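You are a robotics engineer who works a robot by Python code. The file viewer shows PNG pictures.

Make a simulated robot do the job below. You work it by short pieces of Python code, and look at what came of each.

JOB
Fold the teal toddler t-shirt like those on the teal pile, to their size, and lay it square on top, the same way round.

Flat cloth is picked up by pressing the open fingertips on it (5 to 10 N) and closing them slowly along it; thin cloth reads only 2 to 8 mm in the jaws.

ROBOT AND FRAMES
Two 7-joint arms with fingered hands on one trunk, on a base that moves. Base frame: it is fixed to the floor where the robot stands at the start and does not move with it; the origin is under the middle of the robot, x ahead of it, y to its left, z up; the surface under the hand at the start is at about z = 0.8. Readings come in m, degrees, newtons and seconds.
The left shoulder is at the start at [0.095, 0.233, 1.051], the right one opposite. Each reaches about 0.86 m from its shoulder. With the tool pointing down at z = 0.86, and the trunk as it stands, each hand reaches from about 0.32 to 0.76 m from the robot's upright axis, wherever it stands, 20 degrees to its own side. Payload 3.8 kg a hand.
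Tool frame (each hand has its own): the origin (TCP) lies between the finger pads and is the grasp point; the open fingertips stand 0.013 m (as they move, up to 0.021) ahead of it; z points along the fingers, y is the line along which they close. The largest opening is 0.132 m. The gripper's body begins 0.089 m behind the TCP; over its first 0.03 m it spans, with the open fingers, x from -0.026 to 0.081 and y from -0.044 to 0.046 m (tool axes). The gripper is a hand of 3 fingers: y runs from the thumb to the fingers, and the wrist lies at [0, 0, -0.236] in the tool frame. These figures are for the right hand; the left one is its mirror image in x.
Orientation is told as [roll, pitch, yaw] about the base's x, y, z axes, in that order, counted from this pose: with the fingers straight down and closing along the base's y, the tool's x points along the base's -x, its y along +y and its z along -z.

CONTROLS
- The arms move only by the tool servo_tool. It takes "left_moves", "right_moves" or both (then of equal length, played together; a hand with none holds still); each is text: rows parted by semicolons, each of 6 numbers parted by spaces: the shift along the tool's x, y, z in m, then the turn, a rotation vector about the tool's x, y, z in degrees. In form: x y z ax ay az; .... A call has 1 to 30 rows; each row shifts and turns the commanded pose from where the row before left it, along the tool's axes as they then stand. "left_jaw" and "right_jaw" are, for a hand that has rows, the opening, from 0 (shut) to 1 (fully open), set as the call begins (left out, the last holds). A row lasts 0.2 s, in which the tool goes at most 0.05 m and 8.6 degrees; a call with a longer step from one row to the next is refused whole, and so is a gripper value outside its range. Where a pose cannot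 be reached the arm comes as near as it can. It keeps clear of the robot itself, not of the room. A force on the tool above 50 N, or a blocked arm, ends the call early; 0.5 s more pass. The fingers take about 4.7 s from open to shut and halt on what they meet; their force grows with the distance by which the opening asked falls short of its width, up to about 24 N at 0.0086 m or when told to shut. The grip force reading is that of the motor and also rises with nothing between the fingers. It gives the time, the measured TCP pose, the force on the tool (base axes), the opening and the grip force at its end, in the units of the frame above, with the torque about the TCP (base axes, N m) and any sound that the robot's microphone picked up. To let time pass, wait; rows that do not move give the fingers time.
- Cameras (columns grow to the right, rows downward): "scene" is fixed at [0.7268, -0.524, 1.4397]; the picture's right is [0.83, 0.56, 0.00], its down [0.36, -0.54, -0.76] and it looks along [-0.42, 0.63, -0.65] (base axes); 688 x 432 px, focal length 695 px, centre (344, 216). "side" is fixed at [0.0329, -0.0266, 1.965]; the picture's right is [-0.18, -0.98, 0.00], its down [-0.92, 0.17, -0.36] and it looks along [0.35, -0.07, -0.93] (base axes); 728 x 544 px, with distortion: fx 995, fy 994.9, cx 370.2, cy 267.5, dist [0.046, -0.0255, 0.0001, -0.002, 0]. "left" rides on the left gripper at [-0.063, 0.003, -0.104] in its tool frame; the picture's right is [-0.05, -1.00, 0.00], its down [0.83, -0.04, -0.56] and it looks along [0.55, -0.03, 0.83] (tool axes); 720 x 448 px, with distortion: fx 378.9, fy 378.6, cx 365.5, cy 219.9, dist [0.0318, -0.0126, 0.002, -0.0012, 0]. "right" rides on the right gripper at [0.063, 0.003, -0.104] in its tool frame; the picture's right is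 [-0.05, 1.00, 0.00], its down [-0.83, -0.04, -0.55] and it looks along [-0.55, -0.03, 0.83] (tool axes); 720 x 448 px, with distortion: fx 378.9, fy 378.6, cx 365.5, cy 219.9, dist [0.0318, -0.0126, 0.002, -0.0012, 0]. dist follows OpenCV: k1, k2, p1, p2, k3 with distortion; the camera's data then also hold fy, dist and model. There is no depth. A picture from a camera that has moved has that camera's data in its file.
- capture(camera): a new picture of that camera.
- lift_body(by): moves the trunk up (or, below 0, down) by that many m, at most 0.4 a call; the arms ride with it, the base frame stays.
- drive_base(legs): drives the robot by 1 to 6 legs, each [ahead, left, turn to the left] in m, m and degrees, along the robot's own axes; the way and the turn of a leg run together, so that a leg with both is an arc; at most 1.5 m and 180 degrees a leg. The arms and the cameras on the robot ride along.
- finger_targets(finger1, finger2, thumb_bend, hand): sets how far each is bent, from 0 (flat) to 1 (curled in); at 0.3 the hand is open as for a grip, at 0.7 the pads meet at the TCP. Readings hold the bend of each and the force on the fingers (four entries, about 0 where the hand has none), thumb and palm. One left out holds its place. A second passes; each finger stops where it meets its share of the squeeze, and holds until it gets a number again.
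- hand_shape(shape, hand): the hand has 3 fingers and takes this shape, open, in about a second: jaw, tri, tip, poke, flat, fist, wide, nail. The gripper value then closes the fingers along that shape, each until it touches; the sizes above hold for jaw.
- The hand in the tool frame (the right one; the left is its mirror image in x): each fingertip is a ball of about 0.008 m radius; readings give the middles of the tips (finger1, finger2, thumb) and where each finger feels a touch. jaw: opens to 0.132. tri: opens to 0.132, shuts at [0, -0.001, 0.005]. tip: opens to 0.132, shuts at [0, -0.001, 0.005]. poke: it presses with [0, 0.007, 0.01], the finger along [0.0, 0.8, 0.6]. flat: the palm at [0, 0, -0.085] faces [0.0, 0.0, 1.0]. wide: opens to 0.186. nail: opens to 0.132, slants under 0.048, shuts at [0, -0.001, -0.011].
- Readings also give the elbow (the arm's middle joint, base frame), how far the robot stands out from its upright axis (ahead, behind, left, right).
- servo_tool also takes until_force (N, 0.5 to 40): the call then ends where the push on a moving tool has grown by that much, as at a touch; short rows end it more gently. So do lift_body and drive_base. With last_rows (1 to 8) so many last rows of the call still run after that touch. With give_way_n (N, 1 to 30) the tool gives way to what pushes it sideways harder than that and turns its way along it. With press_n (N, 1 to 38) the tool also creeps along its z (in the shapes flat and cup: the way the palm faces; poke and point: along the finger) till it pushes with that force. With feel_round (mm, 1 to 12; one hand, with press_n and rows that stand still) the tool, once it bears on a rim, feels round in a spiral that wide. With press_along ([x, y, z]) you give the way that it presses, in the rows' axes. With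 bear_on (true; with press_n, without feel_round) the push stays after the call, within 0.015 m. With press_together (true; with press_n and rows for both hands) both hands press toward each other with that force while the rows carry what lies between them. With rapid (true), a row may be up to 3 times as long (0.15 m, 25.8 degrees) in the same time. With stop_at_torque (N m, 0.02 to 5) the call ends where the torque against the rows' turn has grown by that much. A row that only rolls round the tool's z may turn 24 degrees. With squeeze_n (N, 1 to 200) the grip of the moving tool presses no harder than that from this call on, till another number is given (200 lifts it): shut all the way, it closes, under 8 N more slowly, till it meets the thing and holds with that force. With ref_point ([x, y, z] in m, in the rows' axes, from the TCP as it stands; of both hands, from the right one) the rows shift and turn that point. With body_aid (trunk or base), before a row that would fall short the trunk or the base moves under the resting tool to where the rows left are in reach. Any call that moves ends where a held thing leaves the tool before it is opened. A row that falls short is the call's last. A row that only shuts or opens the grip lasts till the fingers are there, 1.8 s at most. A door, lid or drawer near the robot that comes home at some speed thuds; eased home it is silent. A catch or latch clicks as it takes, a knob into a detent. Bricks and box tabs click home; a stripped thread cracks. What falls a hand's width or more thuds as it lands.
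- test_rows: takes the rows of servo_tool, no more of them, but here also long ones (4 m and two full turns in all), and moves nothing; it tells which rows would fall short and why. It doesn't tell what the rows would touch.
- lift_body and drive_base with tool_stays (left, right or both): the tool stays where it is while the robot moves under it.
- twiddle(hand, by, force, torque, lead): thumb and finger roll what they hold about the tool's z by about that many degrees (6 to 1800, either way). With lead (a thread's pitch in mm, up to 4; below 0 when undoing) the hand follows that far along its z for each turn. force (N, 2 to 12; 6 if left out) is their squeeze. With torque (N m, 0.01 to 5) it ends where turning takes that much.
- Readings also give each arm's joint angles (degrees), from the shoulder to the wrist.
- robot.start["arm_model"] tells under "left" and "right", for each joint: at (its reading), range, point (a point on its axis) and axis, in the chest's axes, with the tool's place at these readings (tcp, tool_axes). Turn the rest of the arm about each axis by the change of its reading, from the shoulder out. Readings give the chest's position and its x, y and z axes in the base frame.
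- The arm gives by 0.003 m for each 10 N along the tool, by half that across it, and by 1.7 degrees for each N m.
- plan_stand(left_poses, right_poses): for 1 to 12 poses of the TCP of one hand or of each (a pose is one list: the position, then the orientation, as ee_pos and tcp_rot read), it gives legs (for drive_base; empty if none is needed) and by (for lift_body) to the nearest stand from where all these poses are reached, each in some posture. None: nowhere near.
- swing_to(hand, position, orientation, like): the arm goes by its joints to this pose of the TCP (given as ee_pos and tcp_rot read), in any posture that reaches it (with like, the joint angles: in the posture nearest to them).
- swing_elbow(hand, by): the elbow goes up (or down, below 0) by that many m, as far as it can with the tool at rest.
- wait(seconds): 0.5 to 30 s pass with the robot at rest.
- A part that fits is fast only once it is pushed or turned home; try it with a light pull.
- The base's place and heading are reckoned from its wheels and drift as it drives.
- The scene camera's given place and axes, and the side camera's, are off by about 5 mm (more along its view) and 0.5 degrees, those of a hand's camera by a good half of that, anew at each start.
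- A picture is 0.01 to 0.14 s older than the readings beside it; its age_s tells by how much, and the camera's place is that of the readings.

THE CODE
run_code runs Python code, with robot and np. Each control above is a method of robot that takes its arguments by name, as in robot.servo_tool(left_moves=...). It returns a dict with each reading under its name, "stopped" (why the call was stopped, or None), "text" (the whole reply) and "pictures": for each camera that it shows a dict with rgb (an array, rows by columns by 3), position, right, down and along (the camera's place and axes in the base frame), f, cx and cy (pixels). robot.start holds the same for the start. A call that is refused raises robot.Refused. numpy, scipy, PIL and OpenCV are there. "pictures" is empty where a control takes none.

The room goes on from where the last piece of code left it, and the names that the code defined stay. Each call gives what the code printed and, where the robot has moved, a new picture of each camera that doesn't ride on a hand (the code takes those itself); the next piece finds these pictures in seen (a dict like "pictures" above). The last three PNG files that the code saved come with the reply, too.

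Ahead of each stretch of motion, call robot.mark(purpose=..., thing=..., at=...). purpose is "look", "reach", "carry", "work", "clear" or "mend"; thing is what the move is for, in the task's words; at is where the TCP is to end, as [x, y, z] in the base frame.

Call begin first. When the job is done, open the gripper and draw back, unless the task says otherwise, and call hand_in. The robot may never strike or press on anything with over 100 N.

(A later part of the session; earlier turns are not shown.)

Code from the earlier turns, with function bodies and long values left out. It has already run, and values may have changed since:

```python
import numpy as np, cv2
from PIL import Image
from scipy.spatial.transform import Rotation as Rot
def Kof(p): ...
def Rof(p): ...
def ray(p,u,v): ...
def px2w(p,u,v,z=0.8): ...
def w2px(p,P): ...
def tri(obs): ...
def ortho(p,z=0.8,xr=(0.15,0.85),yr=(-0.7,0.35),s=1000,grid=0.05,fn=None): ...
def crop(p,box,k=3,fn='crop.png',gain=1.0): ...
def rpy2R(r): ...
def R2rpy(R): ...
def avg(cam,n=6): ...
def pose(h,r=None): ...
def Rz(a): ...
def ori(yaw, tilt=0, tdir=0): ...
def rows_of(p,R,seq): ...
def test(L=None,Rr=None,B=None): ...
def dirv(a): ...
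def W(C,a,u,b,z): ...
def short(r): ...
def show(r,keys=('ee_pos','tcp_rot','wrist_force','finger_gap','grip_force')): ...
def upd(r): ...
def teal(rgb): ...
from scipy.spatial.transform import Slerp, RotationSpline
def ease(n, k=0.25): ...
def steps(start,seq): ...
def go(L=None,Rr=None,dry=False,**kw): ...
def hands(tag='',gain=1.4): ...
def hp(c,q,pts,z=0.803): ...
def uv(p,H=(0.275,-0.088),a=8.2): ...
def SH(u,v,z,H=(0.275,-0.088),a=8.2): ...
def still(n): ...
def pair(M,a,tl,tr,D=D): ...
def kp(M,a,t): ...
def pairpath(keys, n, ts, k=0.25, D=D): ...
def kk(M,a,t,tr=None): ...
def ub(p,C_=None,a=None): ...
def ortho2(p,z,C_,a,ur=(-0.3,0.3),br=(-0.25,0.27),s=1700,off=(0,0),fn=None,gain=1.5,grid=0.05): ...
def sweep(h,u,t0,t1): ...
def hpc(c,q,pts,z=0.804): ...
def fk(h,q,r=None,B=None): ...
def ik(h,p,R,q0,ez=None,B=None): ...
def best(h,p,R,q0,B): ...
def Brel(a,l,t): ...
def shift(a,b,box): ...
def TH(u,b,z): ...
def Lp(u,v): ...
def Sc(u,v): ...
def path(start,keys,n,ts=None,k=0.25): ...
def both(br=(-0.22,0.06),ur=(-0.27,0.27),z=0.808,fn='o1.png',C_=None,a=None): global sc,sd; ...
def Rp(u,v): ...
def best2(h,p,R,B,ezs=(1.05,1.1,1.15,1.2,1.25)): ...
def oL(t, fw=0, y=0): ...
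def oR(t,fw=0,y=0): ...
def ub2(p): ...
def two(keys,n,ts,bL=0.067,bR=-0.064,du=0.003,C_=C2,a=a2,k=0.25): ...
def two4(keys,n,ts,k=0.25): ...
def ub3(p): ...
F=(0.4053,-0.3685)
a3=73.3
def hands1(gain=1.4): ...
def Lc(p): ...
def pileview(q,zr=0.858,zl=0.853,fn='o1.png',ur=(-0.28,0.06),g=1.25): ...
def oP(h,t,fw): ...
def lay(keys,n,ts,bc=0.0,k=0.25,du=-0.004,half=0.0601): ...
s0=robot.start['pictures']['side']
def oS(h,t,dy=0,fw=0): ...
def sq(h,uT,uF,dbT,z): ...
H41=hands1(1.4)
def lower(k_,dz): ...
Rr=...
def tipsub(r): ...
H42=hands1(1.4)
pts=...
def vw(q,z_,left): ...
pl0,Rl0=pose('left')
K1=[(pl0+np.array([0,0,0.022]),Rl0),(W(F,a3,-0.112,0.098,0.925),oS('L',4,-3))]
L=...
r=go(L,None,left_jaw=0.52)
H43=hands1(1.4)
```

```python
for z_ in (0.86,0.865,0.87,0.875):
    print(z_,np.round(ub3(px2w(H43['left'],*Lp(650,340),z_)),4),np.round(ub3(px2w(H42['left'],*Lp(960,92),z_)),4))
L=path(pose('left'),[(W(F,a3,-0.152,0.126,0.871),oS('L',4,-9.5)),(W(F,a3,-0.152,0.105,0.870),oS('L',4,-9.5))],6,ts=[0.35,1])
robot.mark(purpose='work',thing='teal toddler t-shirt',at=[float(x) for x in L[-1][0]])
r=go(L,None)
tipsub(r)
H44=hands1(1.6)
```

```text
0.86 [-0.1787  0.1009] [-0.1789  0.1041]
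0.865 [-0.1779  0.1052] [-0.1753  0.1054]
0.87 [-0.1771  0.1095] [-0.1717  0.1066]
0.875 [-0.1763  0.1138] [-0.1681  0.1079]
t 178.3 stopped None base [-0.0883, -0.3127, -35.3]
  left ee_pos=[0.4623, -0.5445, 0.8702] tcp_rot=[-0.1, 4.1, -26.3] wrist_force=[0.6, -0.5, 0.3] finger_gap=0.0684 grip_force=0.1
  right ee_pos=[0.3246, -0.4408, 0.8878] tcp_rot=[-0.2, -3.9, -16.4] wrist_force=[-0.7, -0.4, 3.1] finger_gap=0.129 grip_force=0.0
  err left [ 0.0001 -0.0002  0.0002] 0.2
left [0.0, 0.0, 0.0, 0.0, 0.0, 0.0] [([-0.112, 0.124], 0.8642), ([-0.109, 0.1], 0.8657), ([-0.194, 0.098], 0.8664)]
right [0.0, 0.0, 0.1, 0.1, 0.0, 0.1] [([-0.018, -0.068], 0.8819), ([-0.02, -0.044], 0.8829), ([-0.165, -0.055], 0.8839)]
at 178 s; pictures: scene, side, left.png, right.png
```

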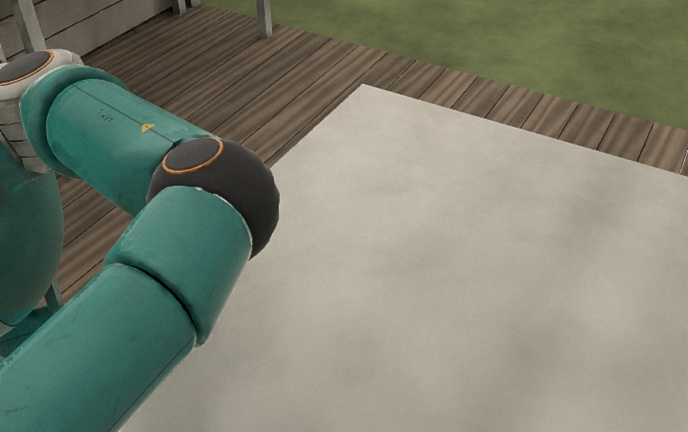

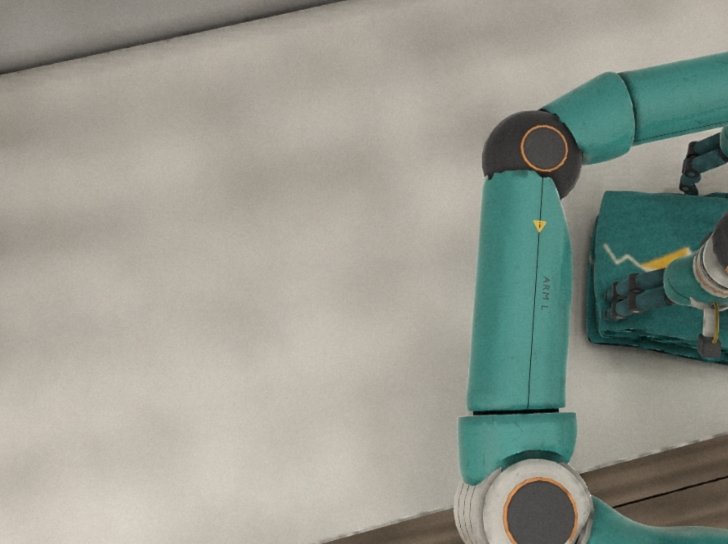

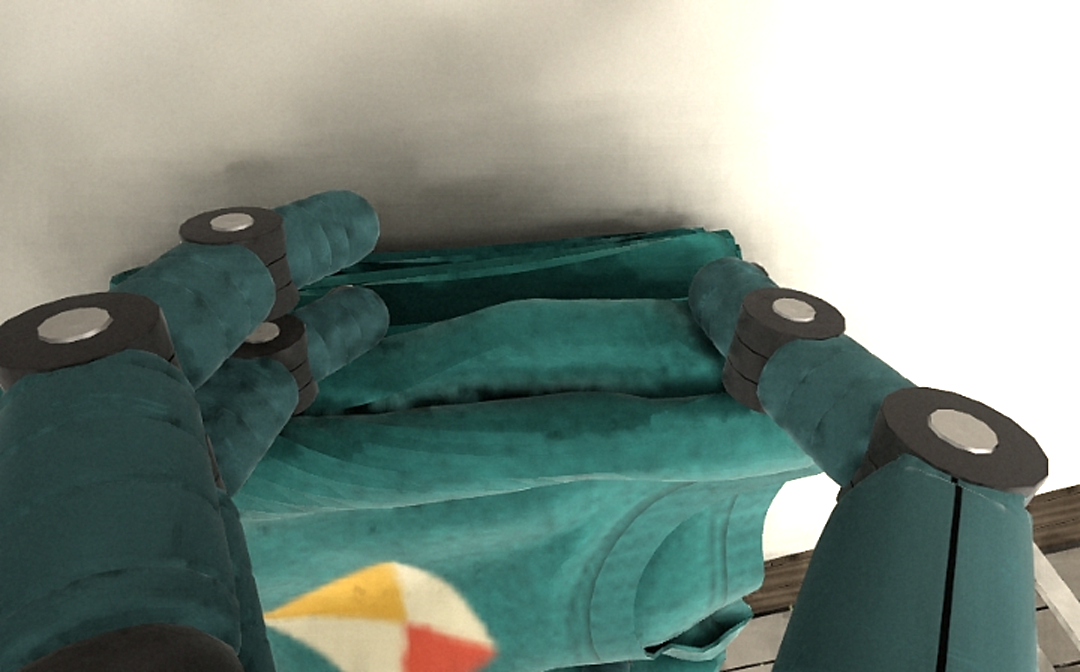

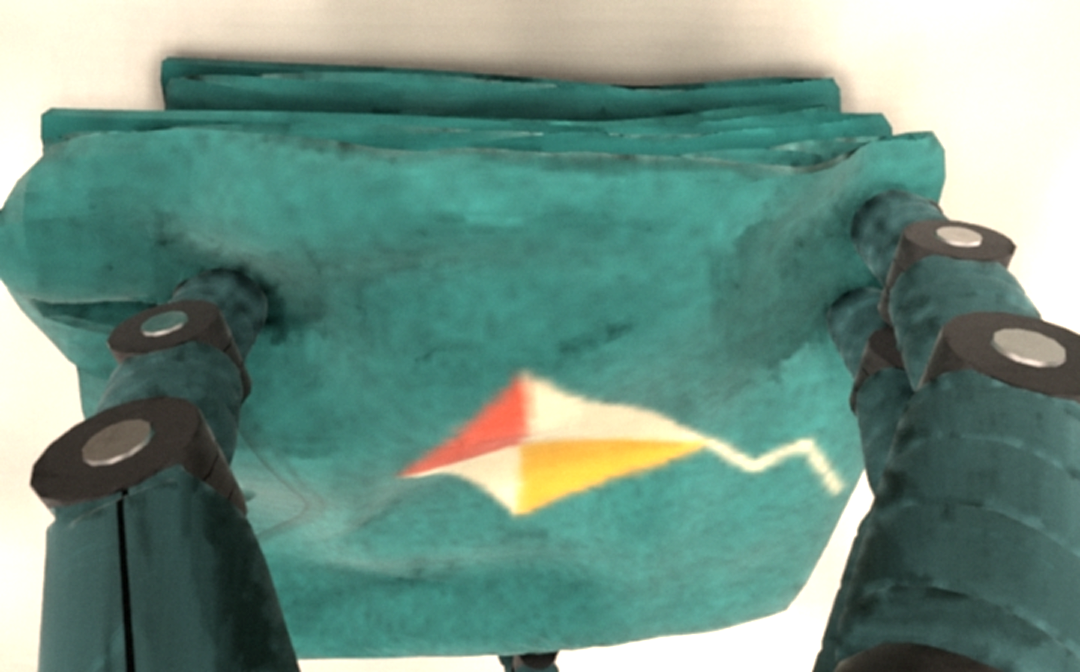

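```python
for uv_ in ((400,332),(520,299),(600,298),(680,298)):
    print(uv_,np.round(ub3(px2w(H44['left'],*Lp(*uv_),0.865)),4),np.round(ub3(px2w(H44['left'],*Lp(*uv_),0.87)),4))
for uv_ in ((400,380),(530,349),(600,343),(690,325)):
    print('before',uv_,np.round(ub3(px2w(H43['left'],*Lp(*uv_),0.865)),4))
Image.fromarray(np.vstack([vw(H42['left'],0.865,1),vw(H43['left'],0.865,1),vw(H44['left'],0.865,1)])).save('o1.png')
```

```text
(400, 332) [-0.1178  0.0945] [-0.1198  0.0983]
(520, 299) [-0.1473  0.1008] [-0.1479  0.1043]
(600, 298) [-0.1653  0.099 ] [-0.165   0.1026]
(680, 298) [-0.1832  0.0969] [-0.1821  0.1007]
before (400, 380) [-0.1097  0.0986]
before (530, 349) [-0.1466  0.1056]
before (600, 343) [-0.165   0.1056]
before (690, 325) [-0.188  0.109]
at 178 s; pictures: o1.png
```

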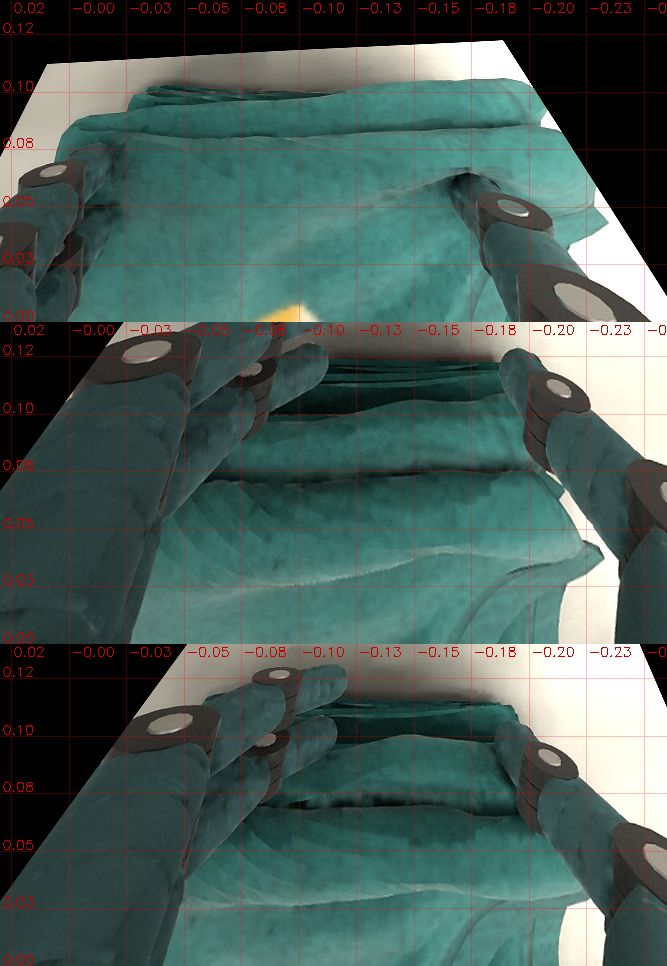

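```python
pl0,Rl0=pose('left'); pr0,Rr0=pose('right')
EL=(W(F,a3,-0.112,0.085,1.09),oS('L',4,0)); ER=(W(F,a3,-0.108,-0.075,1.09),oS('R',4,0))
Lk=[(W(F,a3,-0.152,0.114,0.871),Rl0),(W(F,a3,-0.152,0.123,0.882),Rl0)]
Rk=[(pr0+[0,0,0.006],Rr0),(pr0+[0,0,0.018],Rr0)]
ss=[0.10,0.25,0.43,0.62,0.79,0.92,1.0]
def blend(a_,b_,s_,lat):
    p_=a_[0]+(b_[0]-a_[0])*np.array([lat,lat,s_])
    return (p_,Slerp([0,1],Rot.from_matrix([a_[1],b_[1]]))(s_).as_matrix())
L=Lk+[blend(Lk[-1],EL,s_,s_**2) for s_ in ss]; Rr=Rk+[blend(Rk[-1],ER,s_,s_**2) for s_ in ss]
go(L,Rr,dry=True)
robot.mark(purpose='clear',thing='teal toddler t-shirt',at=[float(x) for x in EL[0]])
r=go(L,Rr,left_jaw=1.0,right_jaw=1.0)
H45=hands(gain=1.2)
pileview(H45,0.878,0.878,fn='o1.png',g=1.2)
```

```text
left 9 [0.041 1.823]
right 9 [0.035 0.069]
every row is in reach
t 180.5 stopped None base [-0.0883, -0.3127, -35.3]
  left ee_pos=[0.4542, -0.4999, 1.0902] tcp_rot=[-0.2, 3.7, -16.7] wrist_force=[0.2, 0.0, 0.1] finger_gap=0.1316 grip_force=0.1
  right ee_pos=[0.3027, -0.4509, 1.0893] tcp_rot=[0.3, -4.2, -16.7] wrist_force=[0.1, -0.3, -0.4] finger_gap=0.1316 grip_force=0.1
  err left [-0.0003  0.0003  0.0002] 0.4
  err right [ 0.0003 -0.0005 -0.0007] 0.4
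at 180 s; pictures: scene, side, left.png, right.png, o1.png
```

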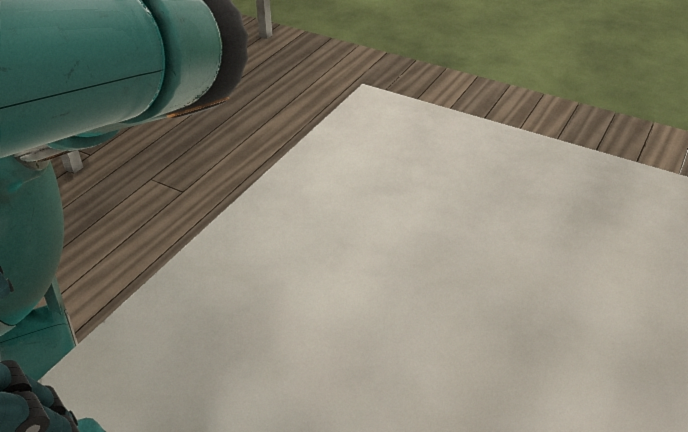

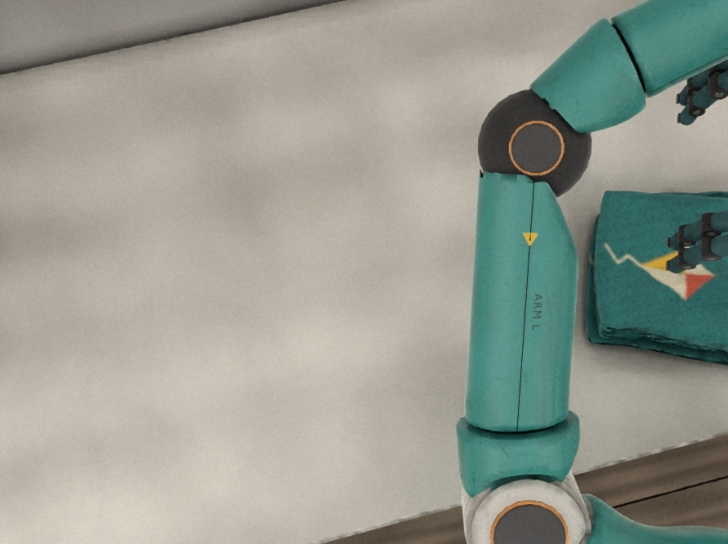

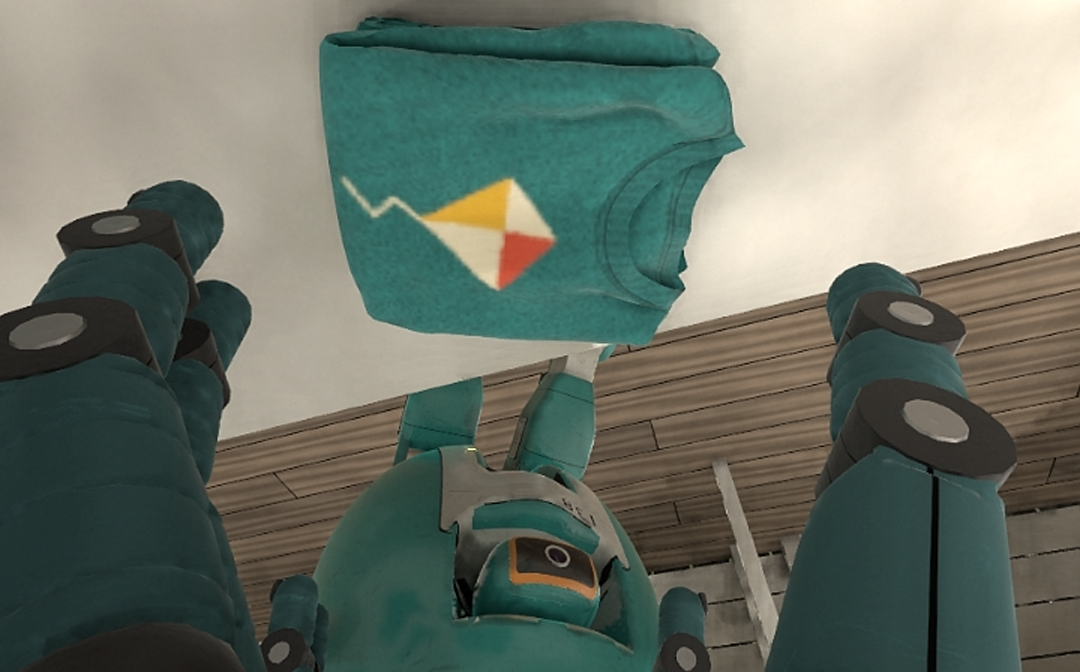

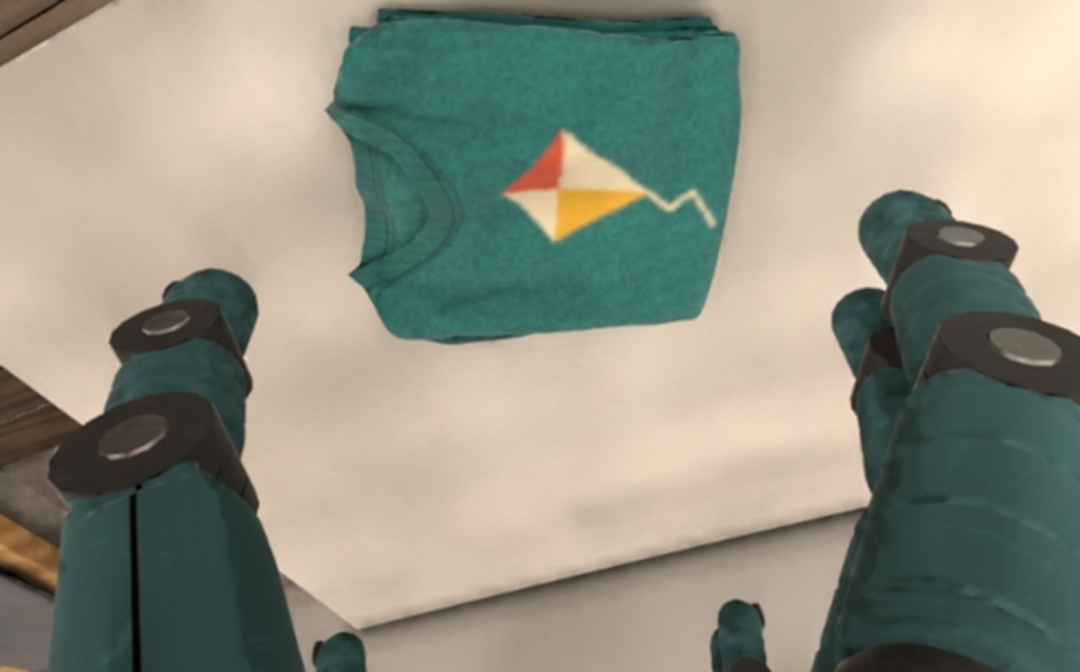

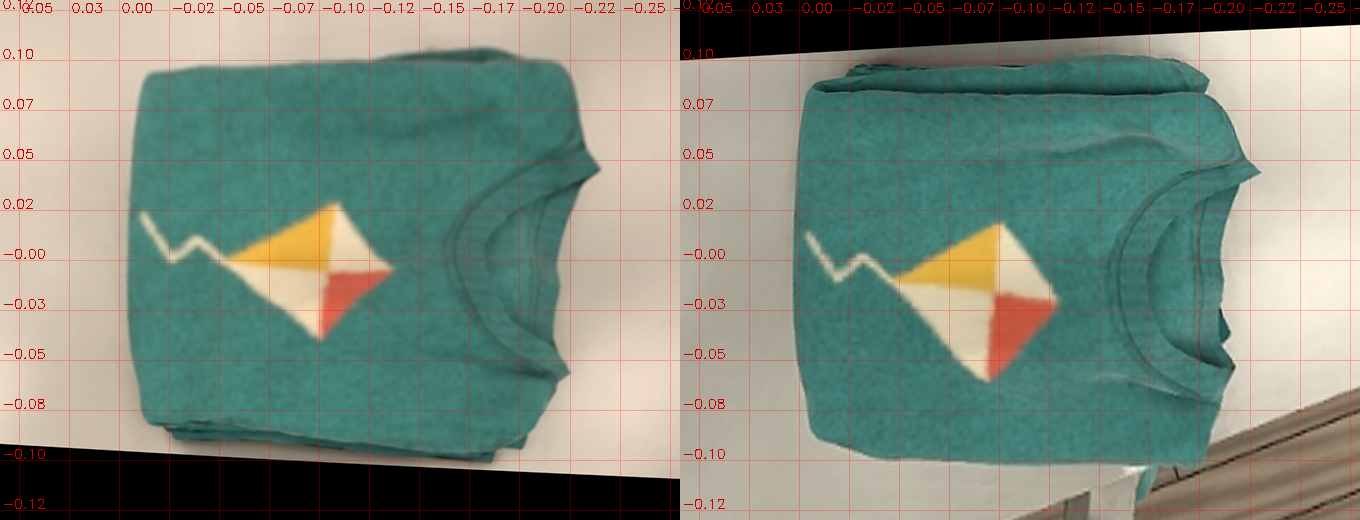

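```python
pts={'apex':((556,241),(503,194)),'red':((499,290),(564,130)),'yellow':((511,178),(555,242)),'centre':((504,232),(559,189)),'bottom':((418,220),(648,194)),
'tailtip':((343,178),(715,225)),'neckfar':((745,145),(349,274)),'necknear':((686,287),(325,110)),'foldfar':((322,42),(700,317)),'foldnear':((369,315),(738,35))}
for k_,(l,r_) in pts.items():
    X,e=tri([(H45['left'],*Lp(*l)),(H45['right'],*Rp(*r_))])
    print(k_,np.round(ub3(X),3),round(X[2],3))
sd45=avg('side',6)
Image.fromarray(np.hstack([crop(s0,(560,160,728,390),k=3,fn=None,gain=1.3),crop(sd45,(560,160,728,390),k=3,fn=None,gain=1.3)])).save('crop.png')
```

```text
apex [-0.132 -0.012] 0.895
red [-0.098 -0.046] 0.899
yellow [-0.104  0.023] 0.889
centre [-0.101 -0.011] 0.89
bottom [-0.051 -0.005] 0.89
tailtip [-0.01   0.018] 0.888
neckfar [-0.235  0.044] 0.879
necknear [-0.223 -0.056] 0.874
foldfar [-0.011  0.087] 0.886
foldnear [-0.011 -0.082] 0.883
at 180 s; pictures: crop.png
```

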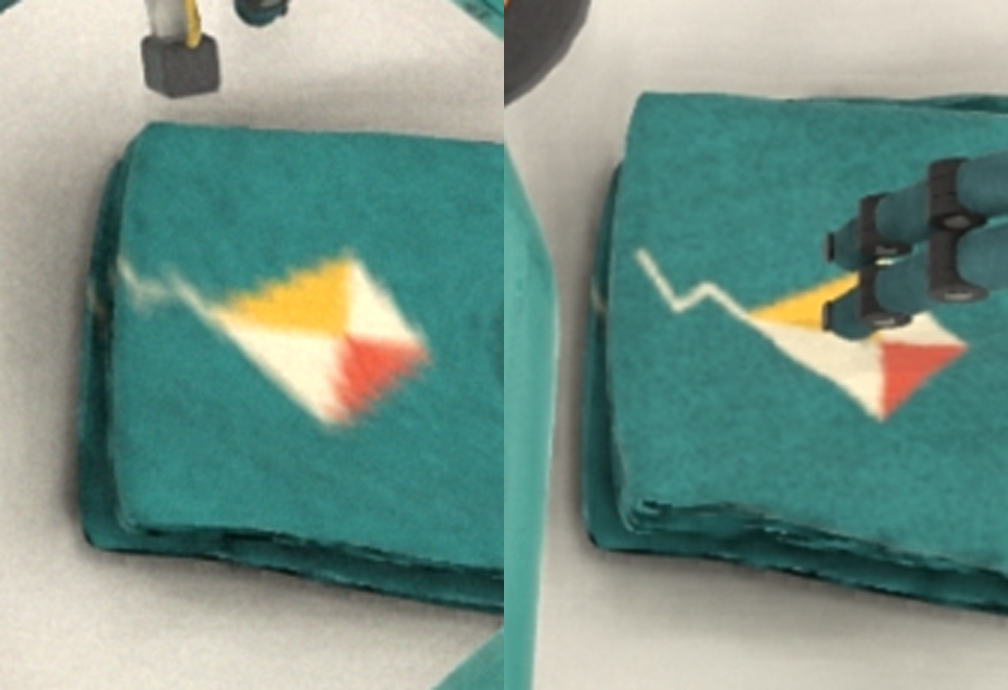

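Request:
hand_in()

```text
Handed in.
```

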